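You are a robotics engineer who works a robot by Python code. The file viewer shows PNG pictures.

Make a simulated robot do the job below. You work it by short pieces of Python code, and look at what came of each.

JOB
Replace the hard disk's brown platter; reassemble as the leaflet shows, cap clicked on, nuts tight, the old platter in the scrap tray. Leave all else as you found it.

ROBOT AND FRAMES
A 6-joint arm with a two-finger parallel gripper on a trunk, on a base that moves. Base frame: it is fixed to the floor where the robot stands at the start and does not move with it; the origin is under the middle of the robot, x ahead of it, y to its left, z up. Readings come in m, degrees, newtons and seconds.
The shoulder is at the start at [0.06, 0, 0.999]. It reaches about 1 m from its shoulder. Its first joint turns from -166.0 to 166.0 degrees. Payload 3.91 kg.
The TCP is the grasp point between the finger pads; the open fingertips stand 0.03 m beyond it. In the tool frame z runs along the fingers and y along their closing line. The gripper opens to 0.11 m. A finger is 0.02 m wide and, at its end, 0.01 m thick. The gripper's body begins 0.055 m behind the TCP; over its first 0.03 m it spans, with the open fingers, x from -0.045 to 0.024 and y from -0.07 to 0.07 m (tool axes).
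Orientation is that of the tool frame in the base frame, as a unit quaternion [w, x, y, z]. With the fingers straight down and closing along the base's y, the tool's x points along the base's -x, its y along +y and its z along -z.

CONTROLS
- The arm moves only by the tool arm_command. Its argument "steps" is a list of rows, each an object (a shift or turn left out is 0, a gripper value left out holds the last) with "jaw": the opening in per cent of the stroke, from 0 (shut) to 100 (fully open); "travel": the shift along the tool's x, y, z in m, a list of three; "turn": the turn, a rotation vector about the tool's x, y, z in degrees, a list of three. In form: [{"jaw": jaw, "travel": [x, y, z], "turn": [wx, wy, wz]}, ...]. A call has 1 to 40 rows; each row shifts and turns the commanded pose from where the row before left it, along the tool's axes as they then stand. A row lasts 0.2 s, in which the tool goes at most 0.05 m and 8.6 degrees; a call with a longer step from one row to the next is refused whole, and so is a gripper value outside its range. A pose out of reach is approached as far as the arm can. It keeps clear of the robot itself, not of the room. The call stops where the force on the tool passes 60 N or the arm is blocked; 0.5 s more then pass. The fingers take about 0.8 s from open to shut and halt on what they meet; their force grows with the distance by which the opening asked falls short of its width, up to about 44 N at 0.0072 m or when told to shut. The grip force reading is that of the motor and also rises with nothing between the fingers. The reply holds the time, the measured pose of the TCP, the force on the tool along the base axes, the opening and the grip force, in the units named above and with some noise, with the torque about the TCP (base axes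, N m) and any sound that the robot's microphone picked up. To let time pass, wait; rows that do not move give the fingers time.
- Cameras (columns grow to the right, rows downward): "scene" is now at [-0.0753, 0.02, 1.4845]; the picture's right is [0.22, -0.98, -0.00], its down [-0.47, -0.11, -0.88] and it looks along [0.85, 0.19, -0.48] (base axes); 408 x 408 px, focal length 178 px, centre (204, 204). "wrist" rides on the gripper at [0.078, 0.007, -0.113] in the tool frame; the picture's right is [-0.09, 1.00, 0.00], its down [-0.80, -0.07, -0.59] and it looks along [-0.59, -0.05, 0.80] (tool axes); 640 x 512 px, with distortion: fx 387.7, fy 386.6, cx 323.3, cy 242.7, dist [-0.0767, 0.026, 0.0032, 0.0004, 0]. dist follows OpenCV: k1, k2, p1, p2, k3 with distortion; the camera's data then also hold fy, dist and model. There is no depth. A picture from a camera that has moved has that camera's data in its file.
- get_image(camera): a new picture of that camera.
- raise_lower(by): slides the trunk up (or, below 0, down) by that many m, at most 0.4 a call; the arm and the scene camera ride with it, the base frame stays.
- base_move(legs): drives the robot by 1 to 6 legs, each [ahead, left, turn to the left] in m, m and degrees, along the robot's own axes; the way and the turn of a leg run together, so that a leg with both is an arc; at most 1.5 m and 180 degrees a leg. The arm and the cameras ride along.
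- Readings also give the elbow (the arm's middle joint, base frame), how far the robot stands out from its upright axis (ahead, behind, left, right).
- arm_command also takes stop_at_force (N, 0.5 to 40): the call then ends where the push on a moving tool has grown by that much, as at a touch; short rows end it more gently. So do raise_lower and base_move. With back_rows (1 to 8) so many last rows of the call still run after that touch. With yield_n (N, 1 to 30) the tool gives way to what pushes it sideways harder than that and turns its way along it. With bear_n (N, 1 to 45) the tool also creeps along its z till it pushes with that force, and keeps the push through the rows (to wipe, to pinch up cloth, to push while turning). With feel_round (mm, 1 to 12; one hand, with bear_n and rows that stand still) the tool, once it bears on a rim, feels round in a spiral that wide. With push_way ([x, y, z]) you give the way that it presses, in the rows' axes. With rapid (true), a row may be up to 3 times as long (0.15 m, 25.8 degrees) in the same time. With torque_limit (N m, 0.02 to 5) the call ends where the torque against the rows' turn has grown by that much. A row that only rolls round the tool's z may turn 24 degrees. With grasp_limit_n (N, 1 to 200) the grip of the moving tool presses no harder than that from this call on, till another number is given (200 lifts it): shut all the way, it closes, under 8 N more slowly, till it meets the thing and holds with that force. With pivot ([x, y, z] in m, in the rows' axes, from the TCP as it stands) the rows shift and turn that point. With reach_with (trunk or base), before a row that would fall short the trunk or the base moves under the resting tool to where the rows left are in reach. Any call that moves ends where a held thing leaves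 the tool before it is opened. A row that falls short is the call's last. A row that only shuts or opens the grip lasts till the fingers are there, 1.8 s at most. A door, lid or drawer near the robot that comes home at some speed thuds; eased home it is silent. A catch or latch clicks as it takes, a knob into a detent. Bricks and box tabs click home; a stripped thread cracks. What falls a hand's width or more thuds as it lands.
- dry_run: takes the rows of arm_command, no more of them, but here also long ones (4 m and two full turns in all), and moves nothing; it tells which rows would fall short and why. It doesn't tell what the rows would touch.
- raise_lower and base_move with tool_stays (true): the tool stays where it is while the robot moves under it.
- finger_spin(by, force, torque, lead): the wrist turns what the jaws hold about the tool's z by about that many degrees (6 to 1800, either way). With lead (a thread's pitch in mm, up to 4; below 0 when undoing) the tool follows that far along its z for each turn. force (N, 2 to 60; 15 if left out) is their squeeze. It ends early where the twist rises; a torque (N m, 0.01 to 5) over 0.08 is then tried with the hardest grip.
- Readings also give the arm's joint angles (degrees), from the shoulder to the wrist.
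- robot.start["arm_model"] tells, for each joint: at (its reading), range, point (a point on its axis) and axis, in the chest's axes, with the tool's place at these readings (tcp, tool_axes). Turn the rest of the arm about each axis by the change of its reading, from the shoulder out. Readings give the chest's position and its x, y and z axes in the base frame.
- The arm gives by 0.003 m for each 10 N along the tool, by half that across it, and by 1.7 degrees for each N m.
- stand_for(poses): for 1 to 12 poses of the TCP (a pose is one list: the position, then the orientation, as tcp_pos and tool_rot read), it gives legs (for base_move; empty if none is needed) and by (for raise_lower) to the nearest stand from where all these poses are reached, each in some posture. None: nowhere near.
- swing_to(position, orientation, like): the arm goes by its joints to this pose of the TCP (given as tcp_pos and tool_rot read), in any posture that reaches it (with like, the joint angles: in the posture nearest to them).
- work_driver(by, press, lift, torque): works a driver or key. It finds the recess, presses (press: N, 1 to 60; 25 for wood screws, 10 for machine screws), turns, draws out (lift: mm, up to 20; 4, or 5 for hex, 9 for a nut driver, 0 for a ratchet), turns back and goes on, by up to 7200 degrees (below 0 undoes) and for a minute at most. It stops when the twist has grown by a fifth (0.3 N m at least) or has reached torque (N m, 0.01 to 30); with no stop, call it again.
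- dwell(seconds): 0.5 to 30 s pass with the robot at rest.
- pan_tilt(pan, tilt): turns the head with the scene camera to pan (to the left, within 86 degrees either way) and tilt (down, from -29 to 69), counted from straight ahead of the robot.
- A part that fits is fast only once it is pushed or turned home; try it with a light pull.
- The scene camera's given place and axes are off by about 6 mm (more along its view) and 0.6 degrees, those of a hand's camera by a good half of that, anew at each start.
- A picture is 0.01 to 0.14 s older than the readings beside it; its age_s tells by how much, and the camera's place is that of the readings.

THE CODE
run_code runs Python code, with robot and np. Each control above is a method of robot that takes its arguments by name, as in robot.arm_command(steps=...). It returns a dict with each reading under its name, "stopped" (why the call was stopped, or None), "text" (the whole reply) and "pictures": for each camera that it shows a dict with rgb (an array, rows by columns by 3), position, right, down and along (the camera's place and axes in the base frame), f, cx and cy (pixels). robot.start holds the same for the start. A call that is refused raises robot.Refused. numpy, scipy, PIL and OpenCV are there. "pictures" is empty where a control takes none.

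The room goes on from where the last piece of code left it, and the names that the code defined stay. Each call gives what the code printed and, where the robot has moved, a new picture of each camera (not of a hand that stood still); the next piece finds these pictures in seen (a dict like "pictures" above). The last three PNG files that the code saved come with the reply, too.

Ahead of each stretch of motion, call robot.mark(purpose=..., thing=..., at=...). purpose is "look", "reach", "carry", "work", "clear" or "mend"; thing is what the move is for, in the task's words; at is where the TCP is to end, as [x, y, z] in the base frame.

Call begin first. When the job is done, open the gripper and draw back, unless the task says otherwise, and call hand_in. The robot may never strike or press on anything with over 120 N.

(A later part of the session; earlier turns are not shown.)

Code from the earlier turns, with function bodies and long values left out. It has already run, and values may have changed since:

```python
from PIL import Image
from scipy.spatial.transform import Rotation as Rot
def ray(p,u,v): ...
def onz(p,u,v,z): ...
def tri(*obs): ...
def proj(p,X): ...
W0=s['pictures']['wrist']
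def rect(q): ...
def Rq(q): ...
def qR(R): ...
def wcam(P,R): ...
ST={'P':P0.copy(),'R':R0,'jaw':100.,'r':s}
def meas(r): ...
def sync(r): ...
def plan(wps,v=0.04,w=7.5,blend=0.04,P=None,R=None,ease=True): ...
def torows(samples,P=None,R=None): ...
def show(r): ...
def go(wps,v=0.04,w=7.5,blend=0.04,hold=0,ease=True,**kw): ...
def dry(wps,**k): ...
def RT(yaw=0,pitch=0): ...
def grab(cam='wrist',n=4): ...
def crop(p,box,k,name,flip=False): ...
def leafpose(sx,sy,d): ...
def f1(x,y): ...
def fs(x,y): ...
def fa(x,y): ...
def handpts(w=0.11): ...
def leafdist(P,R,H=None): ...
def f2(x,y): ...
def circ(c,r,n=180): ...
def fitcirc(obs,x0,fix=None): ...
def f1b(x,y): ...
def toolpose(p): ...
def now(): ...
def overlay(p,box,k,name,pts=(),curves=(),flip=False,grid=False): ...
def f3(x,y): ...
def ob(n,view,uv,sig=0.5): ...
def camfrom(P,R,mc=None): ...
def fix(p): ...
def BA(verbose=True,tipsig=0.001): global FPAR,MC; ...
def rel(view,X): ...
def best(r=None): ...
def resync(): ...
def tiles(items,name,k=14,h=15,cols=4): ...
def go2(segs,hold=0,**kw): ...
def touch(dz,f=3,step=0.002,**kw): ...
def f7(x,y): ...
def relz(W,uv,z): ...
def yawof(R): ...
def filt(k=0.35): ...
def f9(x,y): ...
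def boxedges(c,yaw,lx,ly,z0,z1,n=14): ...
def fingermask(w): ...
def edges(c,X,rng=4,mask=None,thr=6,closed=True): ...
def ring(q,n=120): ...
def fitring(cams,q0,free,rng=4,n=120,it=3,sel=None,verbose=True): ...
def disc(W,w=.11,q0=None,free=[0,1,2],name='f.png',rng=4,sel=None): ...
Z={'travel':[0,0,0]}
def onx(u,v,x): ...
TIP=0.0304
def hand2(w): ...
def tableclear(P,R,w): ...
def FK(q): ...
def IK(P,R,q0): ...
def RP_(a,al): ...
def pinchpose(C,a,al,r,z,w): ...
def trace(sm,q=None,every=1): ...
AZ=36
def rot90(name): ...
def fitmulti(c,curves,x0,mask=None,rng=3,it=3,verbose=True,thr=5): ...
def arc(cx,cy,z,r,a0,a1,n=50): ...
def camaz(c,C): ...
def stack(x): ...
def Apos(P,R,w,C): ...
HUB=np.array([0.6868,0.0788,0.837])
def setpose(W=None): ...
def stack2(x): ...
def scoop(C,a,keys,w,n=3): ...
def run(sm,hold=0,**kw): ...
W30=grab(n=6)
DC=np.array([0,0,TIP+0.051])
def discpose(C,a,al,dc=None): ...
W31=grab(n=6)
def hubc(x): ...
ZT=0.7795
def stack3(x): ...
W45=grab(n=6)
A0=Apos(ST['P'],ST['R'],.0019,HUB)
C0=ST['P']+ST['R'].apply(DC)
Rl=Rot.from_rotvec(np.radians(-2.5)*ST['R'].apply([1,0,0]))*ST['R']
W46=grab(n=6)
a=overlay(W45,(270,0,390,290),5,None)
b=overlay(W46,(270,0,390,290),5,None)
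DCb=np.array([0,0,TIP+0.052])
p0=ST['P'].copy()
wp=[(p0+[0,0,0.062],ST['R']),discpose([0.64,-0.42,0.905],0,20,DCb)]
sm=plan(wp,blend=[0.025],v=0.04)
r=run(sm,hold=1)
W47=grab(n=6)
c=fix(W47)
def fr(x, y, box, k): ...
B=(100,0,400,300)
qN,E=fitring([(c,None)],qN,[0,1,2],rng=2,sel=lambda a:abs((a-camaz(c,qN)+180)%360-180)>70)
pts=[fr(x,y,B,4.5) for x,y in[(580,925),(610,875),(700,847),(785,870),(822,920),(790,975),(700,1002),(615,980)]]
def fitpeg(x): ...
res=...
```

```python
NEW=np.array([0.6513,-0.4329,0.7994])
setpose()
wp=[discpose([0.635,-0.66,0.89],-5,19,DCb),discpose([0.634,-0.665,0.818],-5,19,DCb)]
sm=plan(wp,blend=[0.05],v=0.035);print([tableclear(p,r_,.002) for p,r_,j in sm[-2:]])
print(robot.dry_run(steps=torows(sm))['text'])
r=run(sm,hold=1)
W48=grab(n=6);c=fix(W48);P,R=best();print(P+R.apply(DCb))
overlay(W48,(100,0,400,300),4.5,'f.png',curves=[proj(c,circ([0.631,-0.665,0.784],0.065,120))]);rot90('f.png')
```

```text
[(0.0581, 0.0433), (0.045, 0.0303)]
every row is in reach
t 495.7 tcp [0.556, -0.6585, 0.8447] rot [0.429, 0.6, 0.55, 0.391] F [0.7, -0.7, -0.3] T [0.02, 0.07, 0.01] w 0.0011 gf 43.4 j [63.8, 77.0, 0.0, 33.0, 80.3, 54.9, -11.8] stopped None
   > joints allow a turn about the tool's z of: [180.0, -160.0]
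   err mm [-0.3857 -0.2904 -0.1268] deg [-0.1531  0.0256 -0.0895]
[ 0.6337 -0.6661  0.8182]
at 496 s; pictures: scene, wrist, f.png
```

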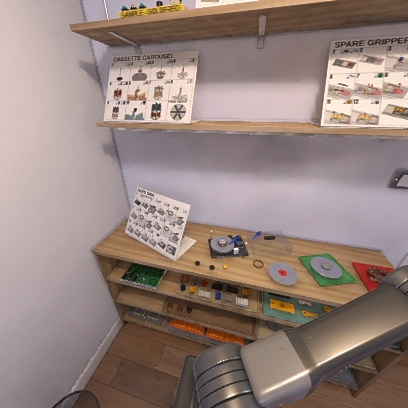

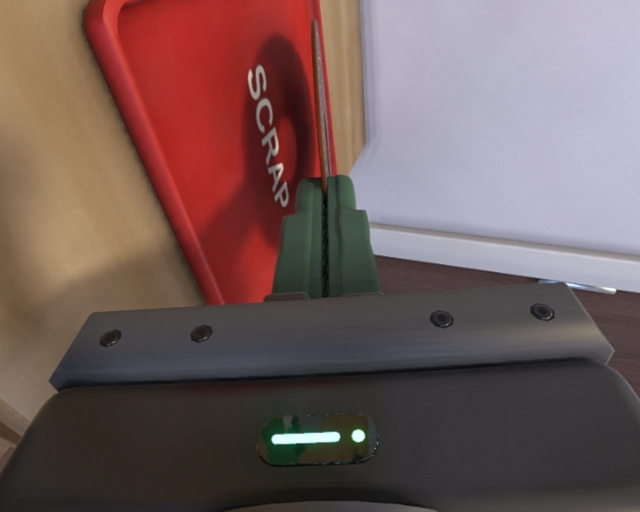

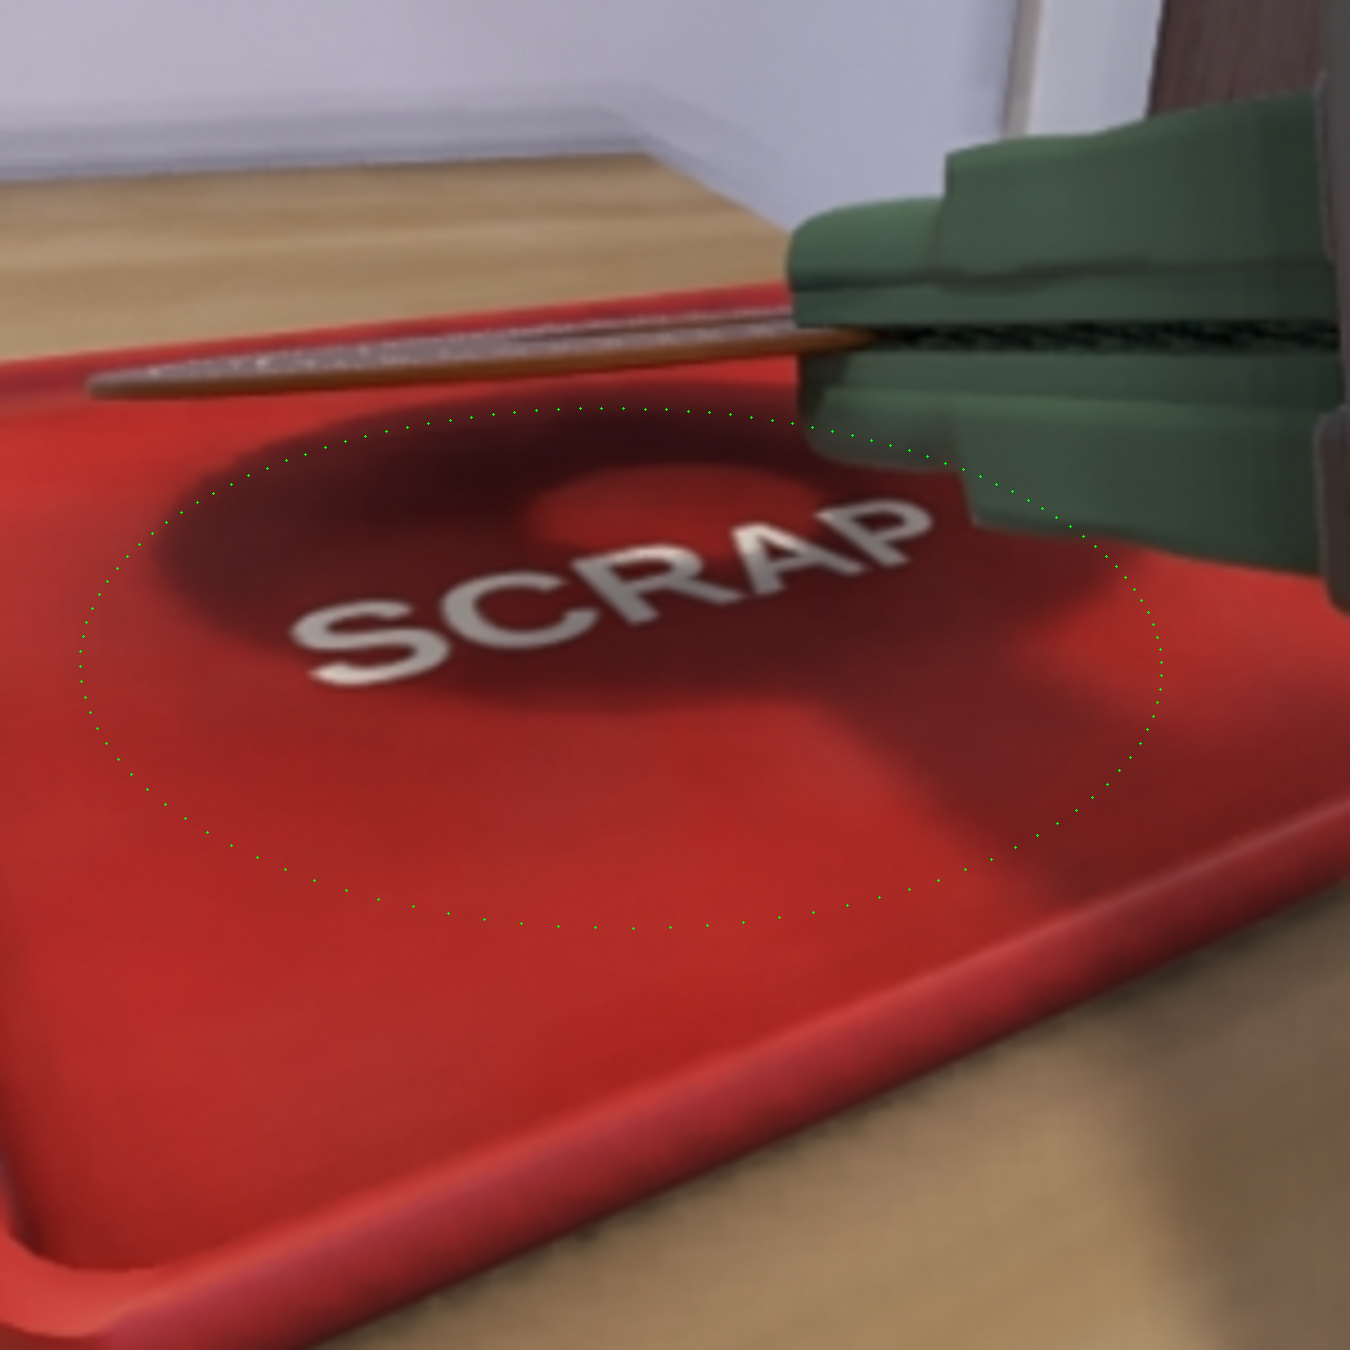

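```python
r=go([(ST['P']-[0,0,0.0135],ST['R'])],v=0.0027,ease=False,stop_at_force=1.5)
if r['stopped']: setpose()
robot.mark(purpose='clear',thing='brown platter',at=[float(x) for x in ST['P']+ST['R'].apply([0,0,-0.03])])
r=robot.arm_command(steps=[{'jaw':j} for j in(8,15,22,29,36,43)]+[Z]);ST['jaw']=43.;show(r);ST['r']=r
W49=grab(n=3)
r=go([(ST['P']+ST['R'].apply([0,0,-0.024]),ST['R'])],v=0.004,hold=1)
W50=grab(n=3)
a=overlay(W49,(130,0,390,290),3,None);b=overlay(W50,(130,0,390,290),3,None)
Image.fromarray(np.vstack([b,a])).rotate(90,expand=True).save('f.png')
```

```text
t 497.5 tcp [0.5561, -0.6609, 0.8339] rot [0.43, 0.599, 0.549, 0.393] F [0.3, -0.1, 0.1] T [-0.02, 0.0, 0.02] w 0.0011 gf 43.0 j [63.9, 78.3, 0.0, 32.3, 81.0, 55.0, -12.8] stopped stopped in row 5: the force on the tool changed by as much as was asked; the commanded pose now lies on the row's line, as far along as the tool got
   > joints allow a turn about the tool's z of: [180.0, -160.0]
   > stopped in row 5: the force on the tool changed by as much as was asked; the commanded pose now lies on the row's line, as far along as the tool got
   err mm [-0.2857 -2.6904  2.5732] deg [-0.0999 -0.269  -0.0421]
t 500.5 tcp [0.5561, -0.6604, 0.8338] rot [0.43, 0.6, 0.55, 0.391] F [0.1, -0.3, -0.6] T [-0.01, 0.02, 0.01] w 0.0475 gf 0.2 j [63.9, 78.2, 0.0, 32.5, 80.8, 54.9, -12.8] stopped None
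   > mean force: [0.11, 0.11, -0.45]
   > joints allow a turn about the tool's z of: [180.0, -160.0]
t 502.4 tcp [0.5324, -0.6563, 0.8407] rot [0.43, 0.6, 0.55, 0.391] F [-0.6, 0.1, 0.1] T [-0.03, -0.04, 0.02] w 0.0475 gf 0.0 j [65.5, 76.0, 0.0, 36.2, 81.5, 56.1, -14.9] stopped None
   > joints allow a turn about the tool's z of: [180.0, -150.0]
   err mm [-0.3436  1.8002  0.3844] deg [-0.0629  0.1553 -0.0477]
at 502 s; pictures: scene, wrist, f.png
```

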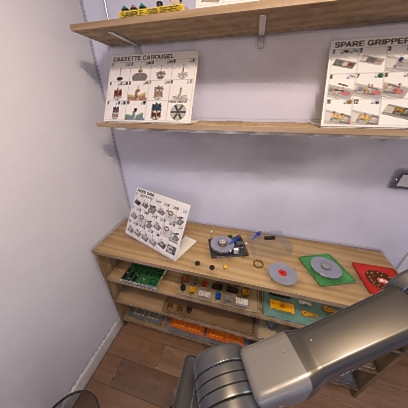

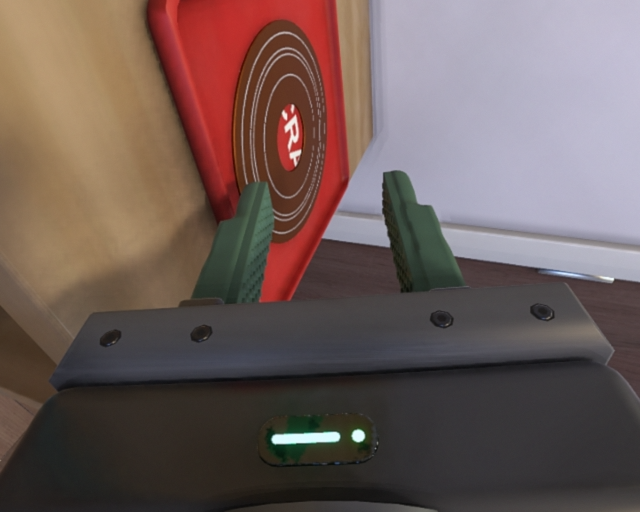

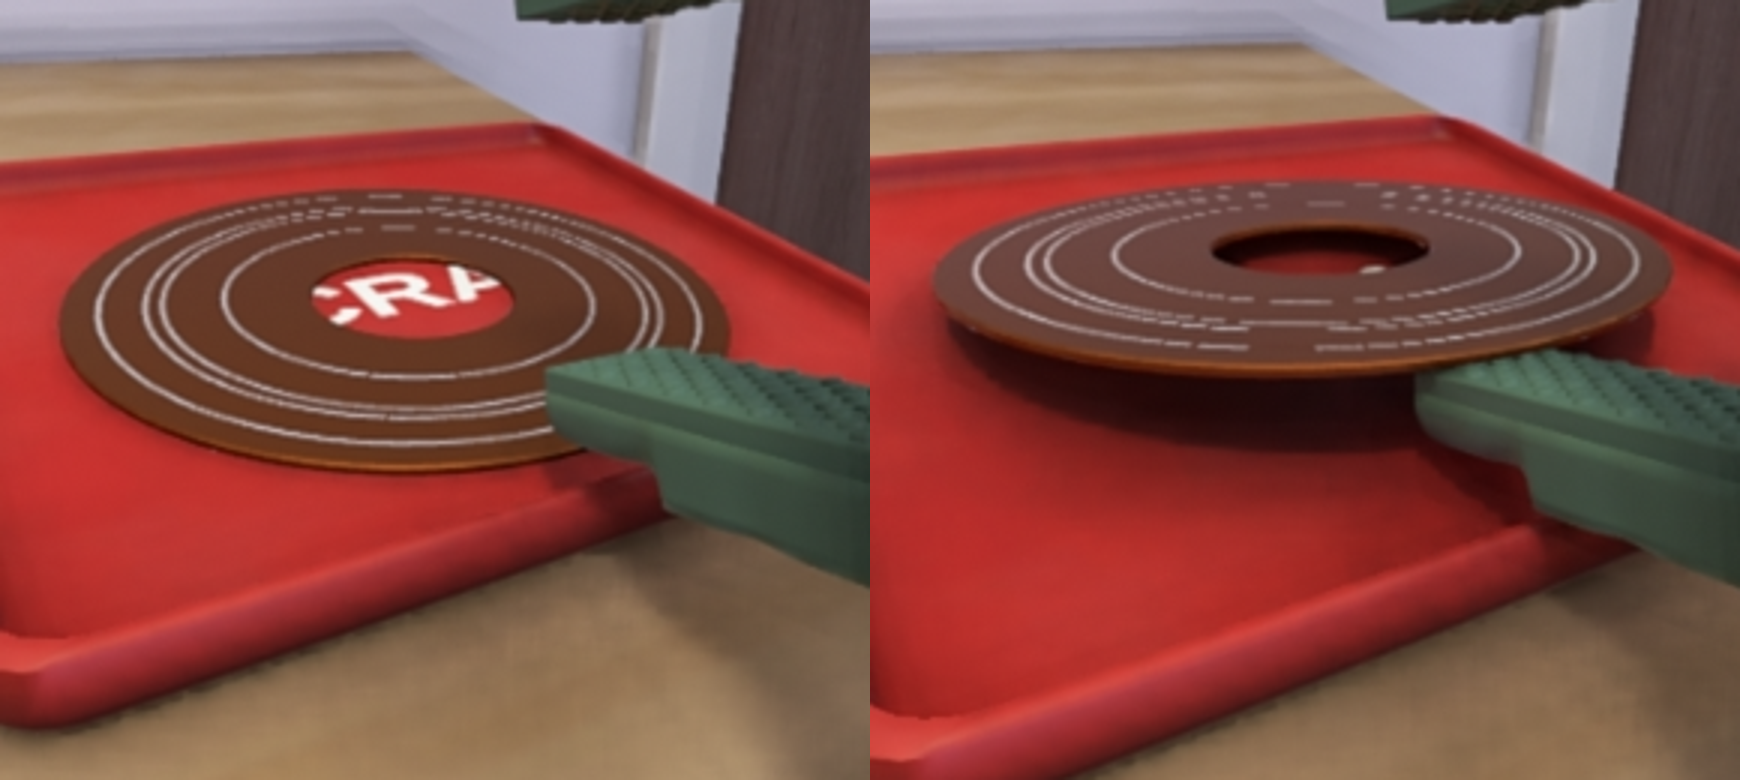

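```python
AN=-10;WN=0.040;JN=WN/0.11*100
setpose()
P1,R1=pinchpose(NEW,AN,28,0.071,0.7975,WN);print(tableclear(P1,R1,WN))
robot.mark(purpose='reach',thing='new platter',at=[float(x) for x in P1])
wp=[(ST['P']+[-0.005,0.01,0.04],ST['R'],40),(P1+[-0.01,0,0.04],R1,JN),(P1+[0,0,0.004],R1,JN)]
r=go(wp,blend=[0.03,0.03],hold=2)
setpose();WN=r['gripper_width'];print(Apos(ST['P'],ST['R'],WN,NEW))
W51=grab(n=6);c=fix(W51)
q,E=fitring([(c,fingermask(WN))],[*NEW,0.065],[0,1,2],rng=4,sel=lambda a:abs((a-camaz(c,NEW)+180)%360-180)>50)
print(Apos(*toolpose(W51),WN,q))
overlay(W51,(150,0,400,290),5,'f.png',curves=[proj(c,ring(q,160)),proj(c,circ([q[0],q[1],q[2]+.0052],.018,50))]);rot90('f.png')
```

```text
(0.0092, 0.0263)
t 504.7 tcp [0.5644, -0.417, 0.8327] rot [0.395, 0.656, 0.551, 0.331] F [-0.1, 0.5, -0.4] T [0.02, -0.03, 0.0] w 0.0406 gf 0.1 j [51.7, 58.1, 0.0, 78.6, 105.3, 37.5, -41.6] stopped None
   > mean force: [0.2, -0.03, -0.07]
   > joints allow a turn about the tool's z of: [210.0, -130.0]
   err mm [ 0.2084  0.5404 -0.7309] deg [-0.0676 -0.0472  0.0213]
{'r': 0.071, 'lat': 0.0006, 'z': 0.8003, 'a': -9.96, 'al': 27.94, 'roll': -0.02}
ring [ 0.6488 -0.4321  0.7992  0.065 ] n 79 med 0.15
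{'r': 0.0685, 'lat': 0.0002, 'z': 0.8, 'a': -9.92, 'al': 27.95, 'roll': 0.02}
at 505 s; pictures: scene, wrist, f.png
```

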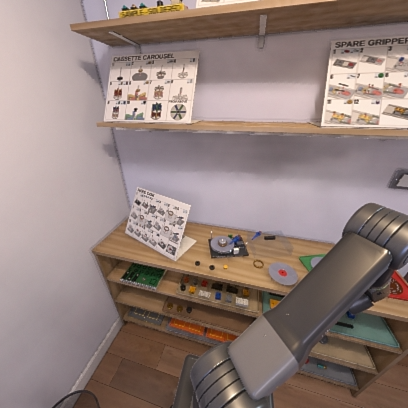

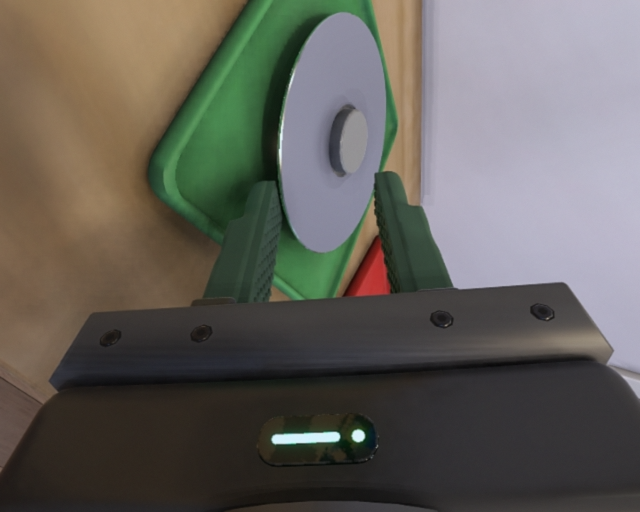

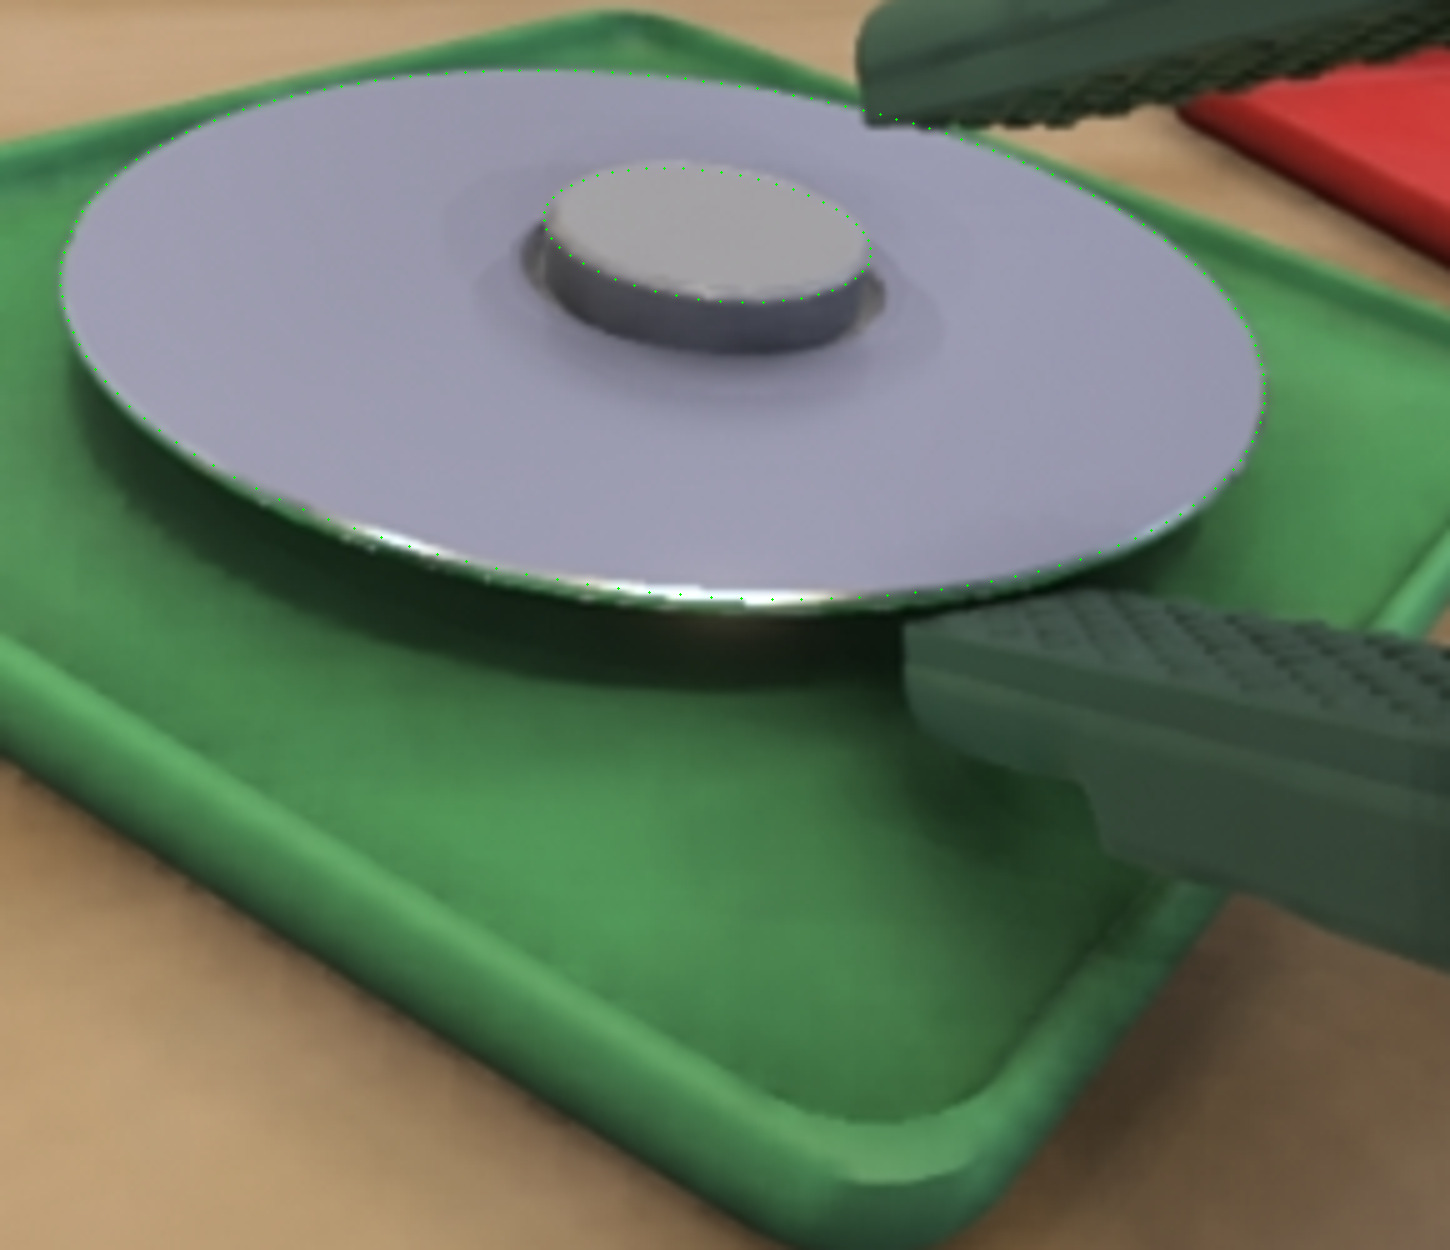

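```python
NEW=np.array([0.6493,-0.4322,0.7992])
A0=Apos(ST['P'],ST['R'],WN,NEW);print(A0)
sm=scoop(NEW,AN,[(28,A0['r'],A0['z']),(28,.0685,.7955),(28,.0615,.7955),(22,.056,.798),(15,.050,.8000)],WN)
print([tableclear(p,r_,WN) for p,r_,j in sm[-1:]])
r=run(sm,hold=1,stop_at_force=5)
print(Apos(*best(),WN,NEW))
W52=grab(n=6);c=fix(W52)
overlay(W52,(170,0,400,290),5,'f.png',curves=[proj(c,circ(NEW,.065,120))]);rot90('f.png')
```

```text
{'r': 0.069, 'lat': 0.0002, 'z': 0.8003, 'a': -9.96, 'al': 27.94, 'roll': -0.02}
[(0.0108, 0.0081)]
t 507.7 tcp [0.5761, -0.4205, 0.8283] rot [0.468, 0.607, 0.509, 0.392] F [0.0, 0.5, 0.5] T [0.01, 0.01, 0.0] w 0.0407 gf 0.2 j [54.0, 64.0, 0.0, 78.5, 120.8, 51.2, -57.5] stopped None
   > joints allow a turn about the tool's z of: [230.0, -110.0]
   err mm [-0.2158 -1.1691  0.8236] deg [-0.0719 -0.2301 -0.0606]
{'r': 0.05, 'lat': -0.0016, 'z': 0.8006, 'a': -10.1, 'al': 14.83, 'roll': -0.1}
at 508 s; pictures: scene, wrist, f.png
```

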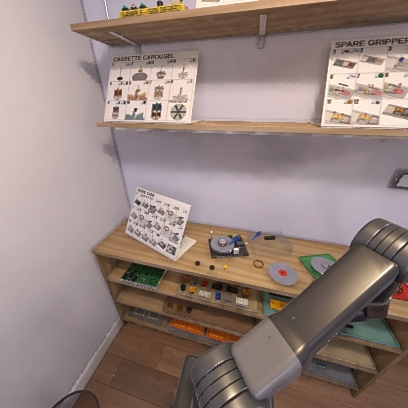

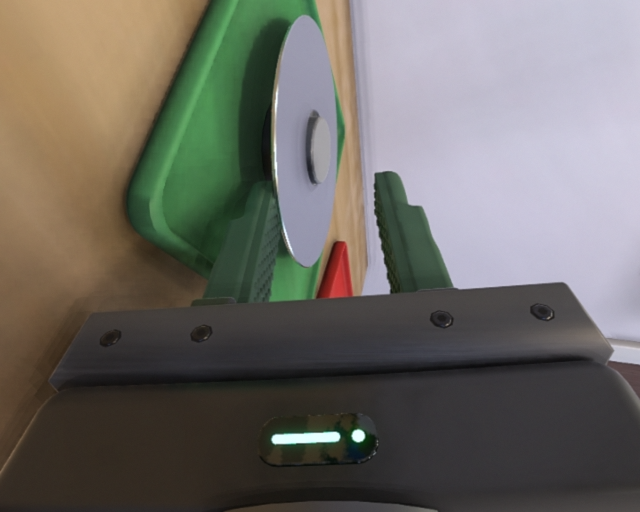

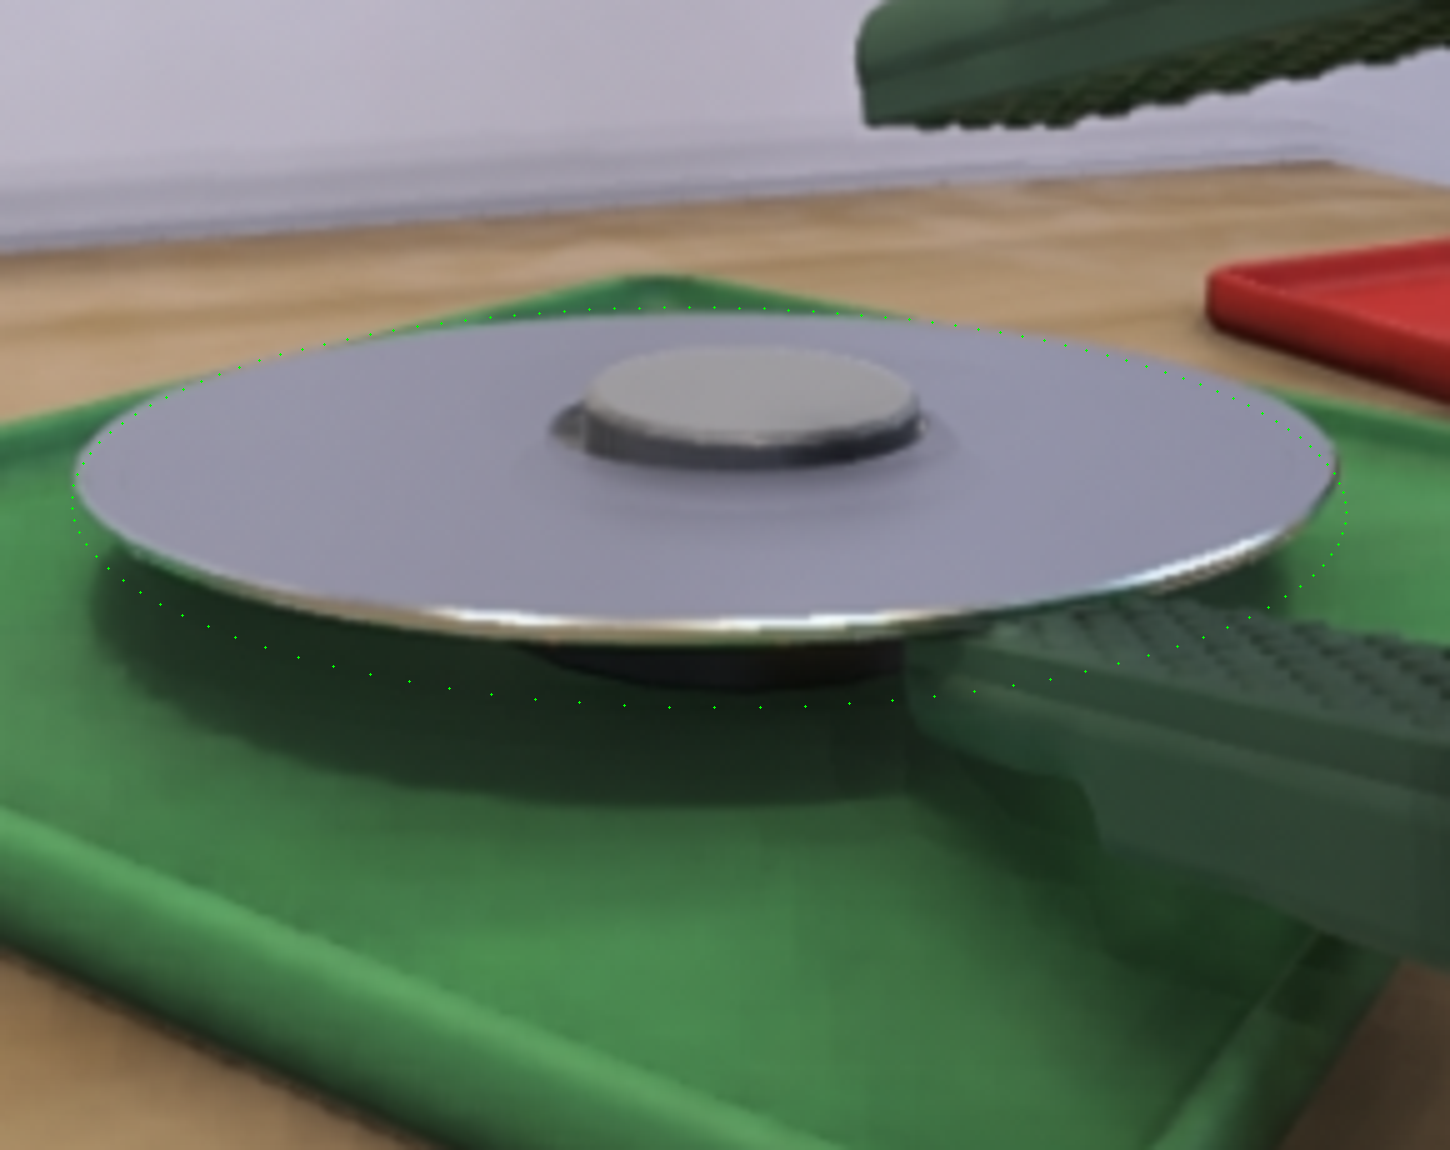

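```python
q,E=fitring([(c,fingermask(WN))],[NEW[0]+.002,NEW[1],NEW[2]+.002,.065,0.012,0.068],[0,1,2,4,5],rng=4,sel=lambda a:abs((a-camaz(c,NEW)+180)%360-180)>45)
Pc,Rc=toolpose(W52);print('centre in tool',Rc.inv().apply(q[:3]-Pc))
robot.mark(purpose='carry',thing='new platter',at=[0.621,0.031,0.837])
r=robot.arm_command(steps=[{'jaw':0},Z,Z]);ST['jaw']=0.;show(r);ST['r']=r
W53=grab(n=8)
a=overlay(W53,(290,0,360,240),6,None);b=overlay(W46,(290,0,360,240),6,None);d=overlay(W31,(290,0,360,240),6,None)
Image.fromarray(np.hstack([d,b,a])).rotate(90,expand=True).save('f.png')
```

```text
ring [ 0.6524 -0.4335  0.801   0.065   0.0106  0.0533] n 90 med 0.14
centre in tool [ 0.0012 -0.0059  0.0819]
t 508.8 tcp [0.5774, -0.4206, 0.8283] rot [0.467, 0.608, 0.51, 0.39] F [0.1, 0.5, -0.4] T [0.03, 0.04, 0.0] w 0.0009 gf 42.1 j [53.9, 64.0, 0.0, 78.5, 120.7, 51.0, -57.4] stopped None
   > mean force: [-0.19, -0.27, -0.22]
   > joints allow a turn about the tool's z of: [230.0, -110.0]
at 509 s; pictures: scene, wrist, f.png
```

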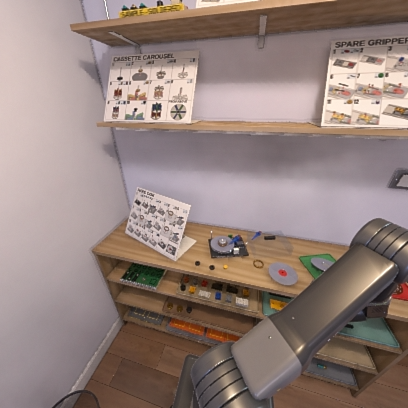

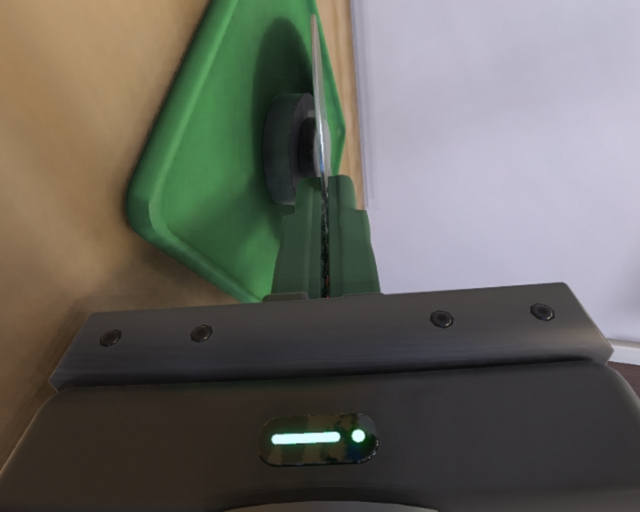

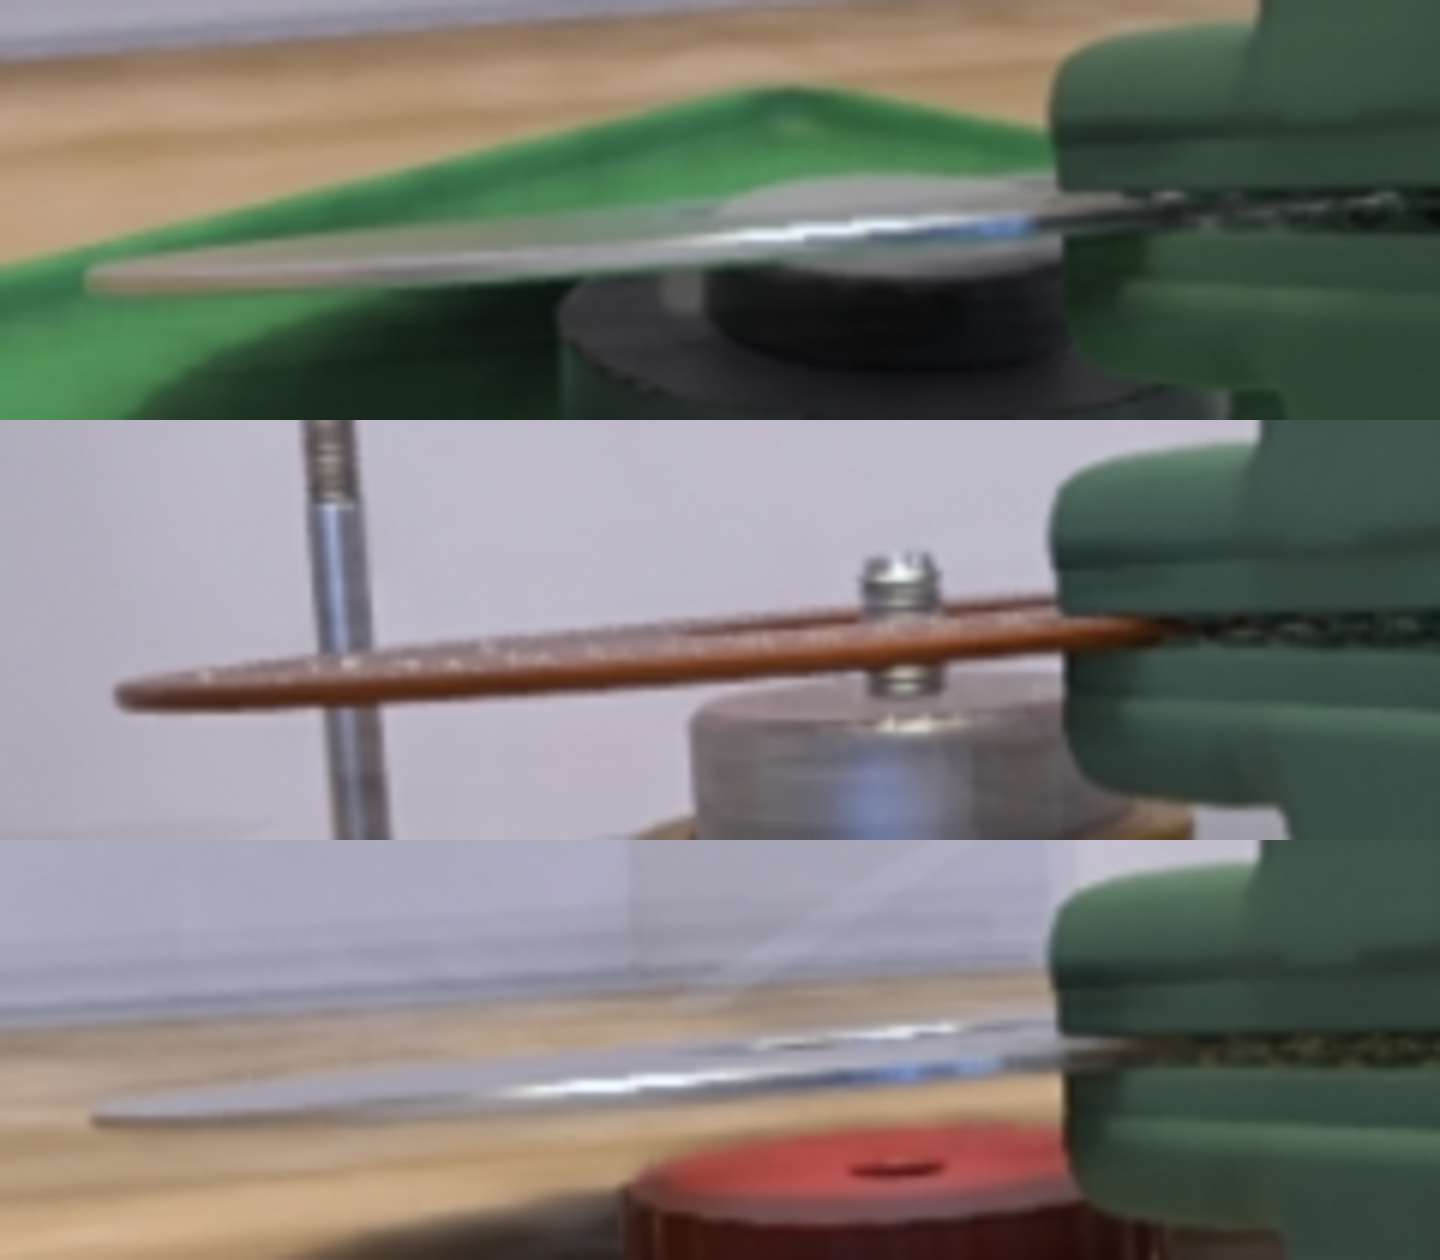

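```python
DCn=np.array([0.0013,0,0.082])
setpose();p0=ST['P'].copy();C0=p0+ST['R'].apply(DCn);print(C0)
wp=[discpose(C0+[0,0,0.10],AN,8,DCn),discpose([HUB[0],HUB[1],0.905],AZ,4,DCn),discpose([HUB[0],HUB[1],0.846],AZ,4,DCn)]
sm=plan([(p0+[0,0,0.012],ST['R'])],v=0.006)
keep=dict(ST);ST['P'],ST['R'],_=sm[-1];sm+=plan(wp,blend=[0.05,0.018],v=0.038);ST.update(keep)
print(len(sm),[np.round(p+r_.apply(DCn),3).tolist() for p,r_,j in sm])
print(robot.dry_run(steps=torows(sm))['text'])
```

```text
[ 0.6551 -0.4333  0.8068]
19 [[0.655, -0.433, 0.811], [0.655, -0.433, 0.815], [0.655, -0.433, 0.819], [0.655, -0.433, 0.844], [0.656, -0.428, 0.886], [0.66, -0.391, 0.906], [0.664, -0.348, 0.907], [0.668, -0.305, 0.906], [0.671, -0.262, 0.906], [0.674, -0.219, 0.906], [0.677, -0.176, 0.906], [0.68, -0.134, 0.906], [0.682, -0.091, 0.906], [0.684, -0.048, 0.905], [0.685, -0.006, 0.905], [0.686, 0.036, 0.905], [0.687, 0.076, 0.898], [0.687, 0.079, 0.861], [0.687, 0.079, 0.846]]
every row is in reach
at 509 s; pictures: scene, wrist
```

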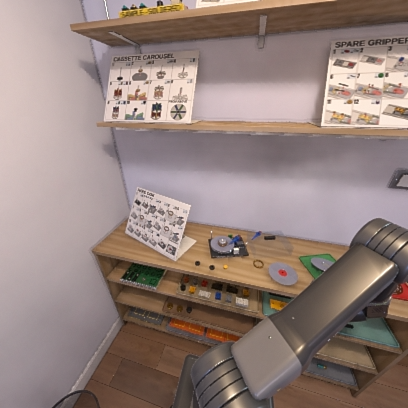

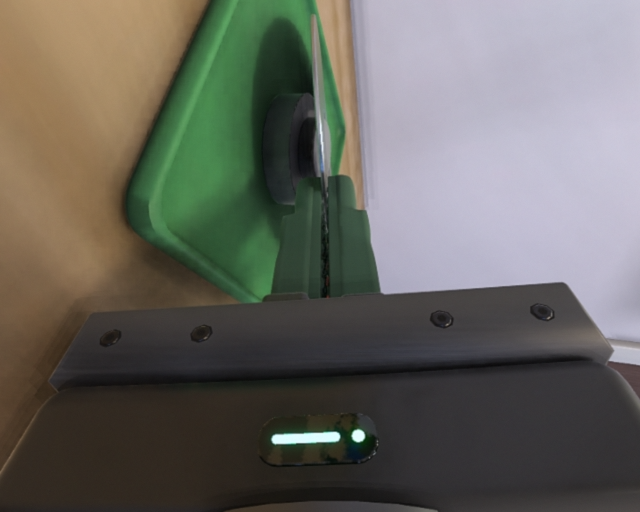

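```python
wp=[discpose(C0+[0,0,0.10],AN,8,DCn),discpose([HUB[0],HUB[1],0.905],AZ,4,DCn),discpose([HUB[0],HUB[1],0.882],AZ,4,DCn)]
r=go2([([(p0+[0,0,0.012],ST['R'])],dict(v=0.006)),(wp,dict(blend=[0.05,0.018],v=0.036)),([discpose([HUB[0],HUB[1],0.846],AZ,4,DCn)],dict(v=0.012))],hold=1)
W54=grab(n=10);P,R=best();print(P+R.apply(DCn),Apos(P,R,.0019,HUB))
a=overlay(W54,(255,0,360,240),6,None);b=overlay(W46,(255,0,360,240),6,None)
Image.fromarray(np.hstack([b,a])).rotate(90,expand=True).save('f.png')
```

```text
t 513.9 tcp [0.6213, 0.032, 0.8543] rot [0.309, 0.331, 0.651, 0.61] F [0.1, -0.6, -1.2] T [-0.04, 0.03, 0.01] w 0.0009 gf 41.9 j [17.8, 62.8, 0.0, 94.2, 122.5, 73.2, -70.8] stopped None
   > joints allow a turn about the tool's z of: [240.0, -100.0]
   err mm [-0.0863  2.3327  2.58  ] deg [ 0.2061 -0.1367  0.1783]
[0.6862 0.0803 0.8481] {'r': 0.0512, 'lat': 0.0002, 'z': 0.8505, 'a': 36.23, 'al': 3.8, 'roll': -0.01}
at 514 s; pictures: scene, wrist, f.png
```

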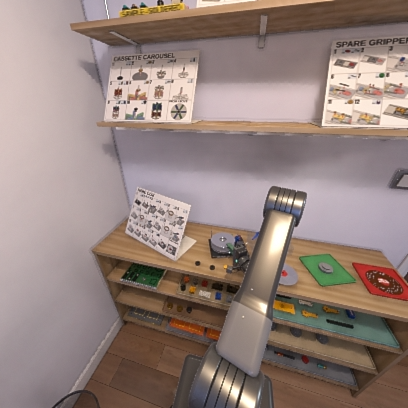

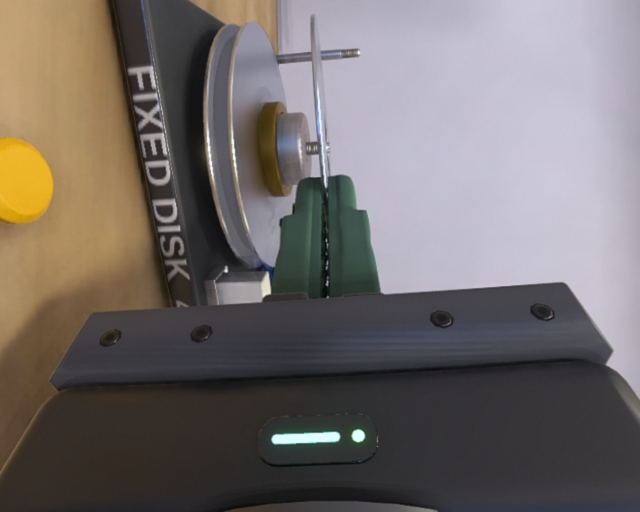

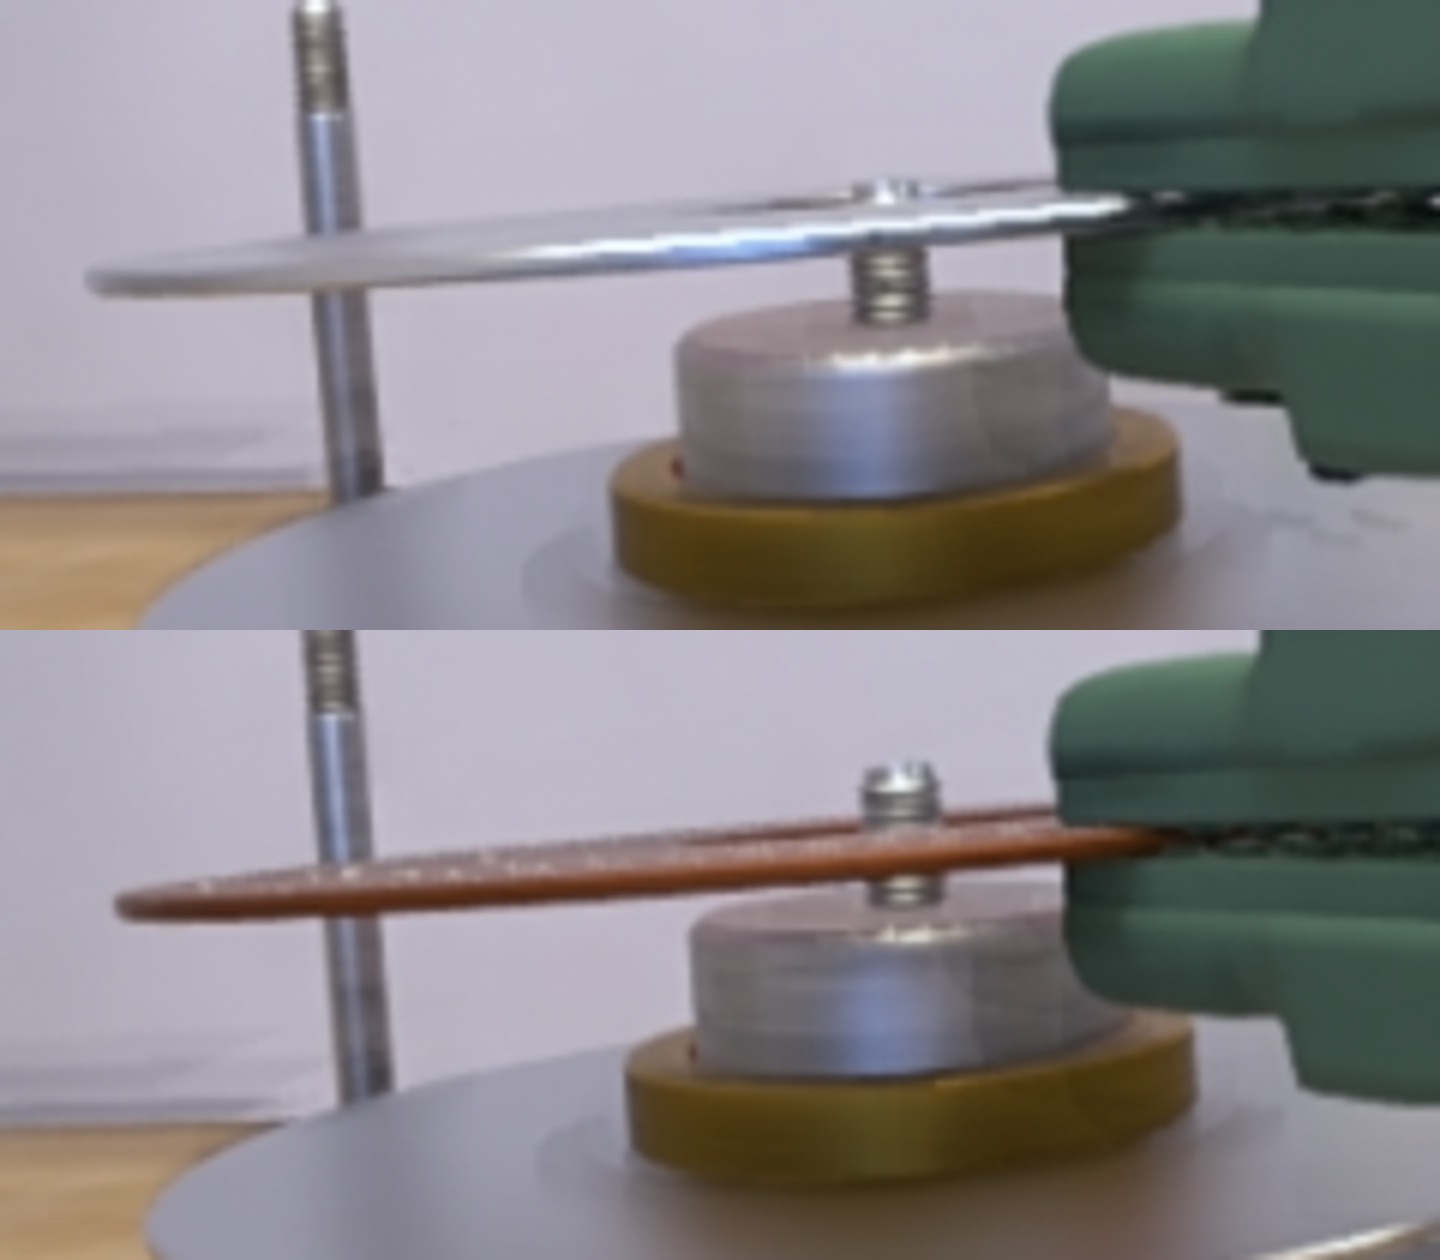

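```python
def strip(W,r0,r1,k=11,g=1.0,c0=312,c1=340):
    I=W['rgb'][r0:r1,c0:c1].astype(float);I=(255*(I/255)**g).astype(np.uint8)
    return np.array(Image.fromarray(I).resize(((c1-c0)*k,(r1-r0)*k),Image.BICUBIC))
W54b=grab(n=30)
ims=[strip(W,170,300,g=0.55) for W in(W45,W46,W47,W53,W54b)]
Image.fromarray(np.hstack(ims[::-1])).rotate(90,expand=True).save('f.png')
ims=[strip(W,85,200,12,g=1.0,c0=308,c1=336) for W in(W46,W47,W30,W54b)]
Image.fromarray(np.hstack(ims[::-1])).rotate(90,expand=True).save('g.png')
tc=camfrom(np.zeros(3),Rot.identity())
def tang(dc,rad,y=0.001):
    t=np.linspace(0,2*np.pi,720);U=proj(tc,np.stack([dc[0]+rad*np.cos(t),y+0*t,dc[2]+rad*np.sin(t)],1));return U[:,1].min().round(1),U[:,1].max().round(1)
for dc in([0,0,.0824],[-.001,0,.0824],[0.0013,0,.082],[0.0013,0,.078]): print(dc,tang(dc,.065),tang(dc,.02))
```

```text
[0, 0, 0.0824] (np.float64(15.8), np.float64(266.6)) (np.float64(110.4), np.float64(184.6))
[-0.001, 0, 0.0824] (np.float64(18.1), np.float64(268.1)) (np.float64(112.2), np.float64(186.2))
[0.0013, 0, 0.082] (np.float64(12.9), np.float64(265.3)) (np.float64(108.3), np.float64(182.9))
[0.0013, 0, 0.078] (np.float64(13.8), np.float64(270.2)) (np.float64(110.6), np.float64(186.4))
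at 514 s; pictures: f.png, g.png
```

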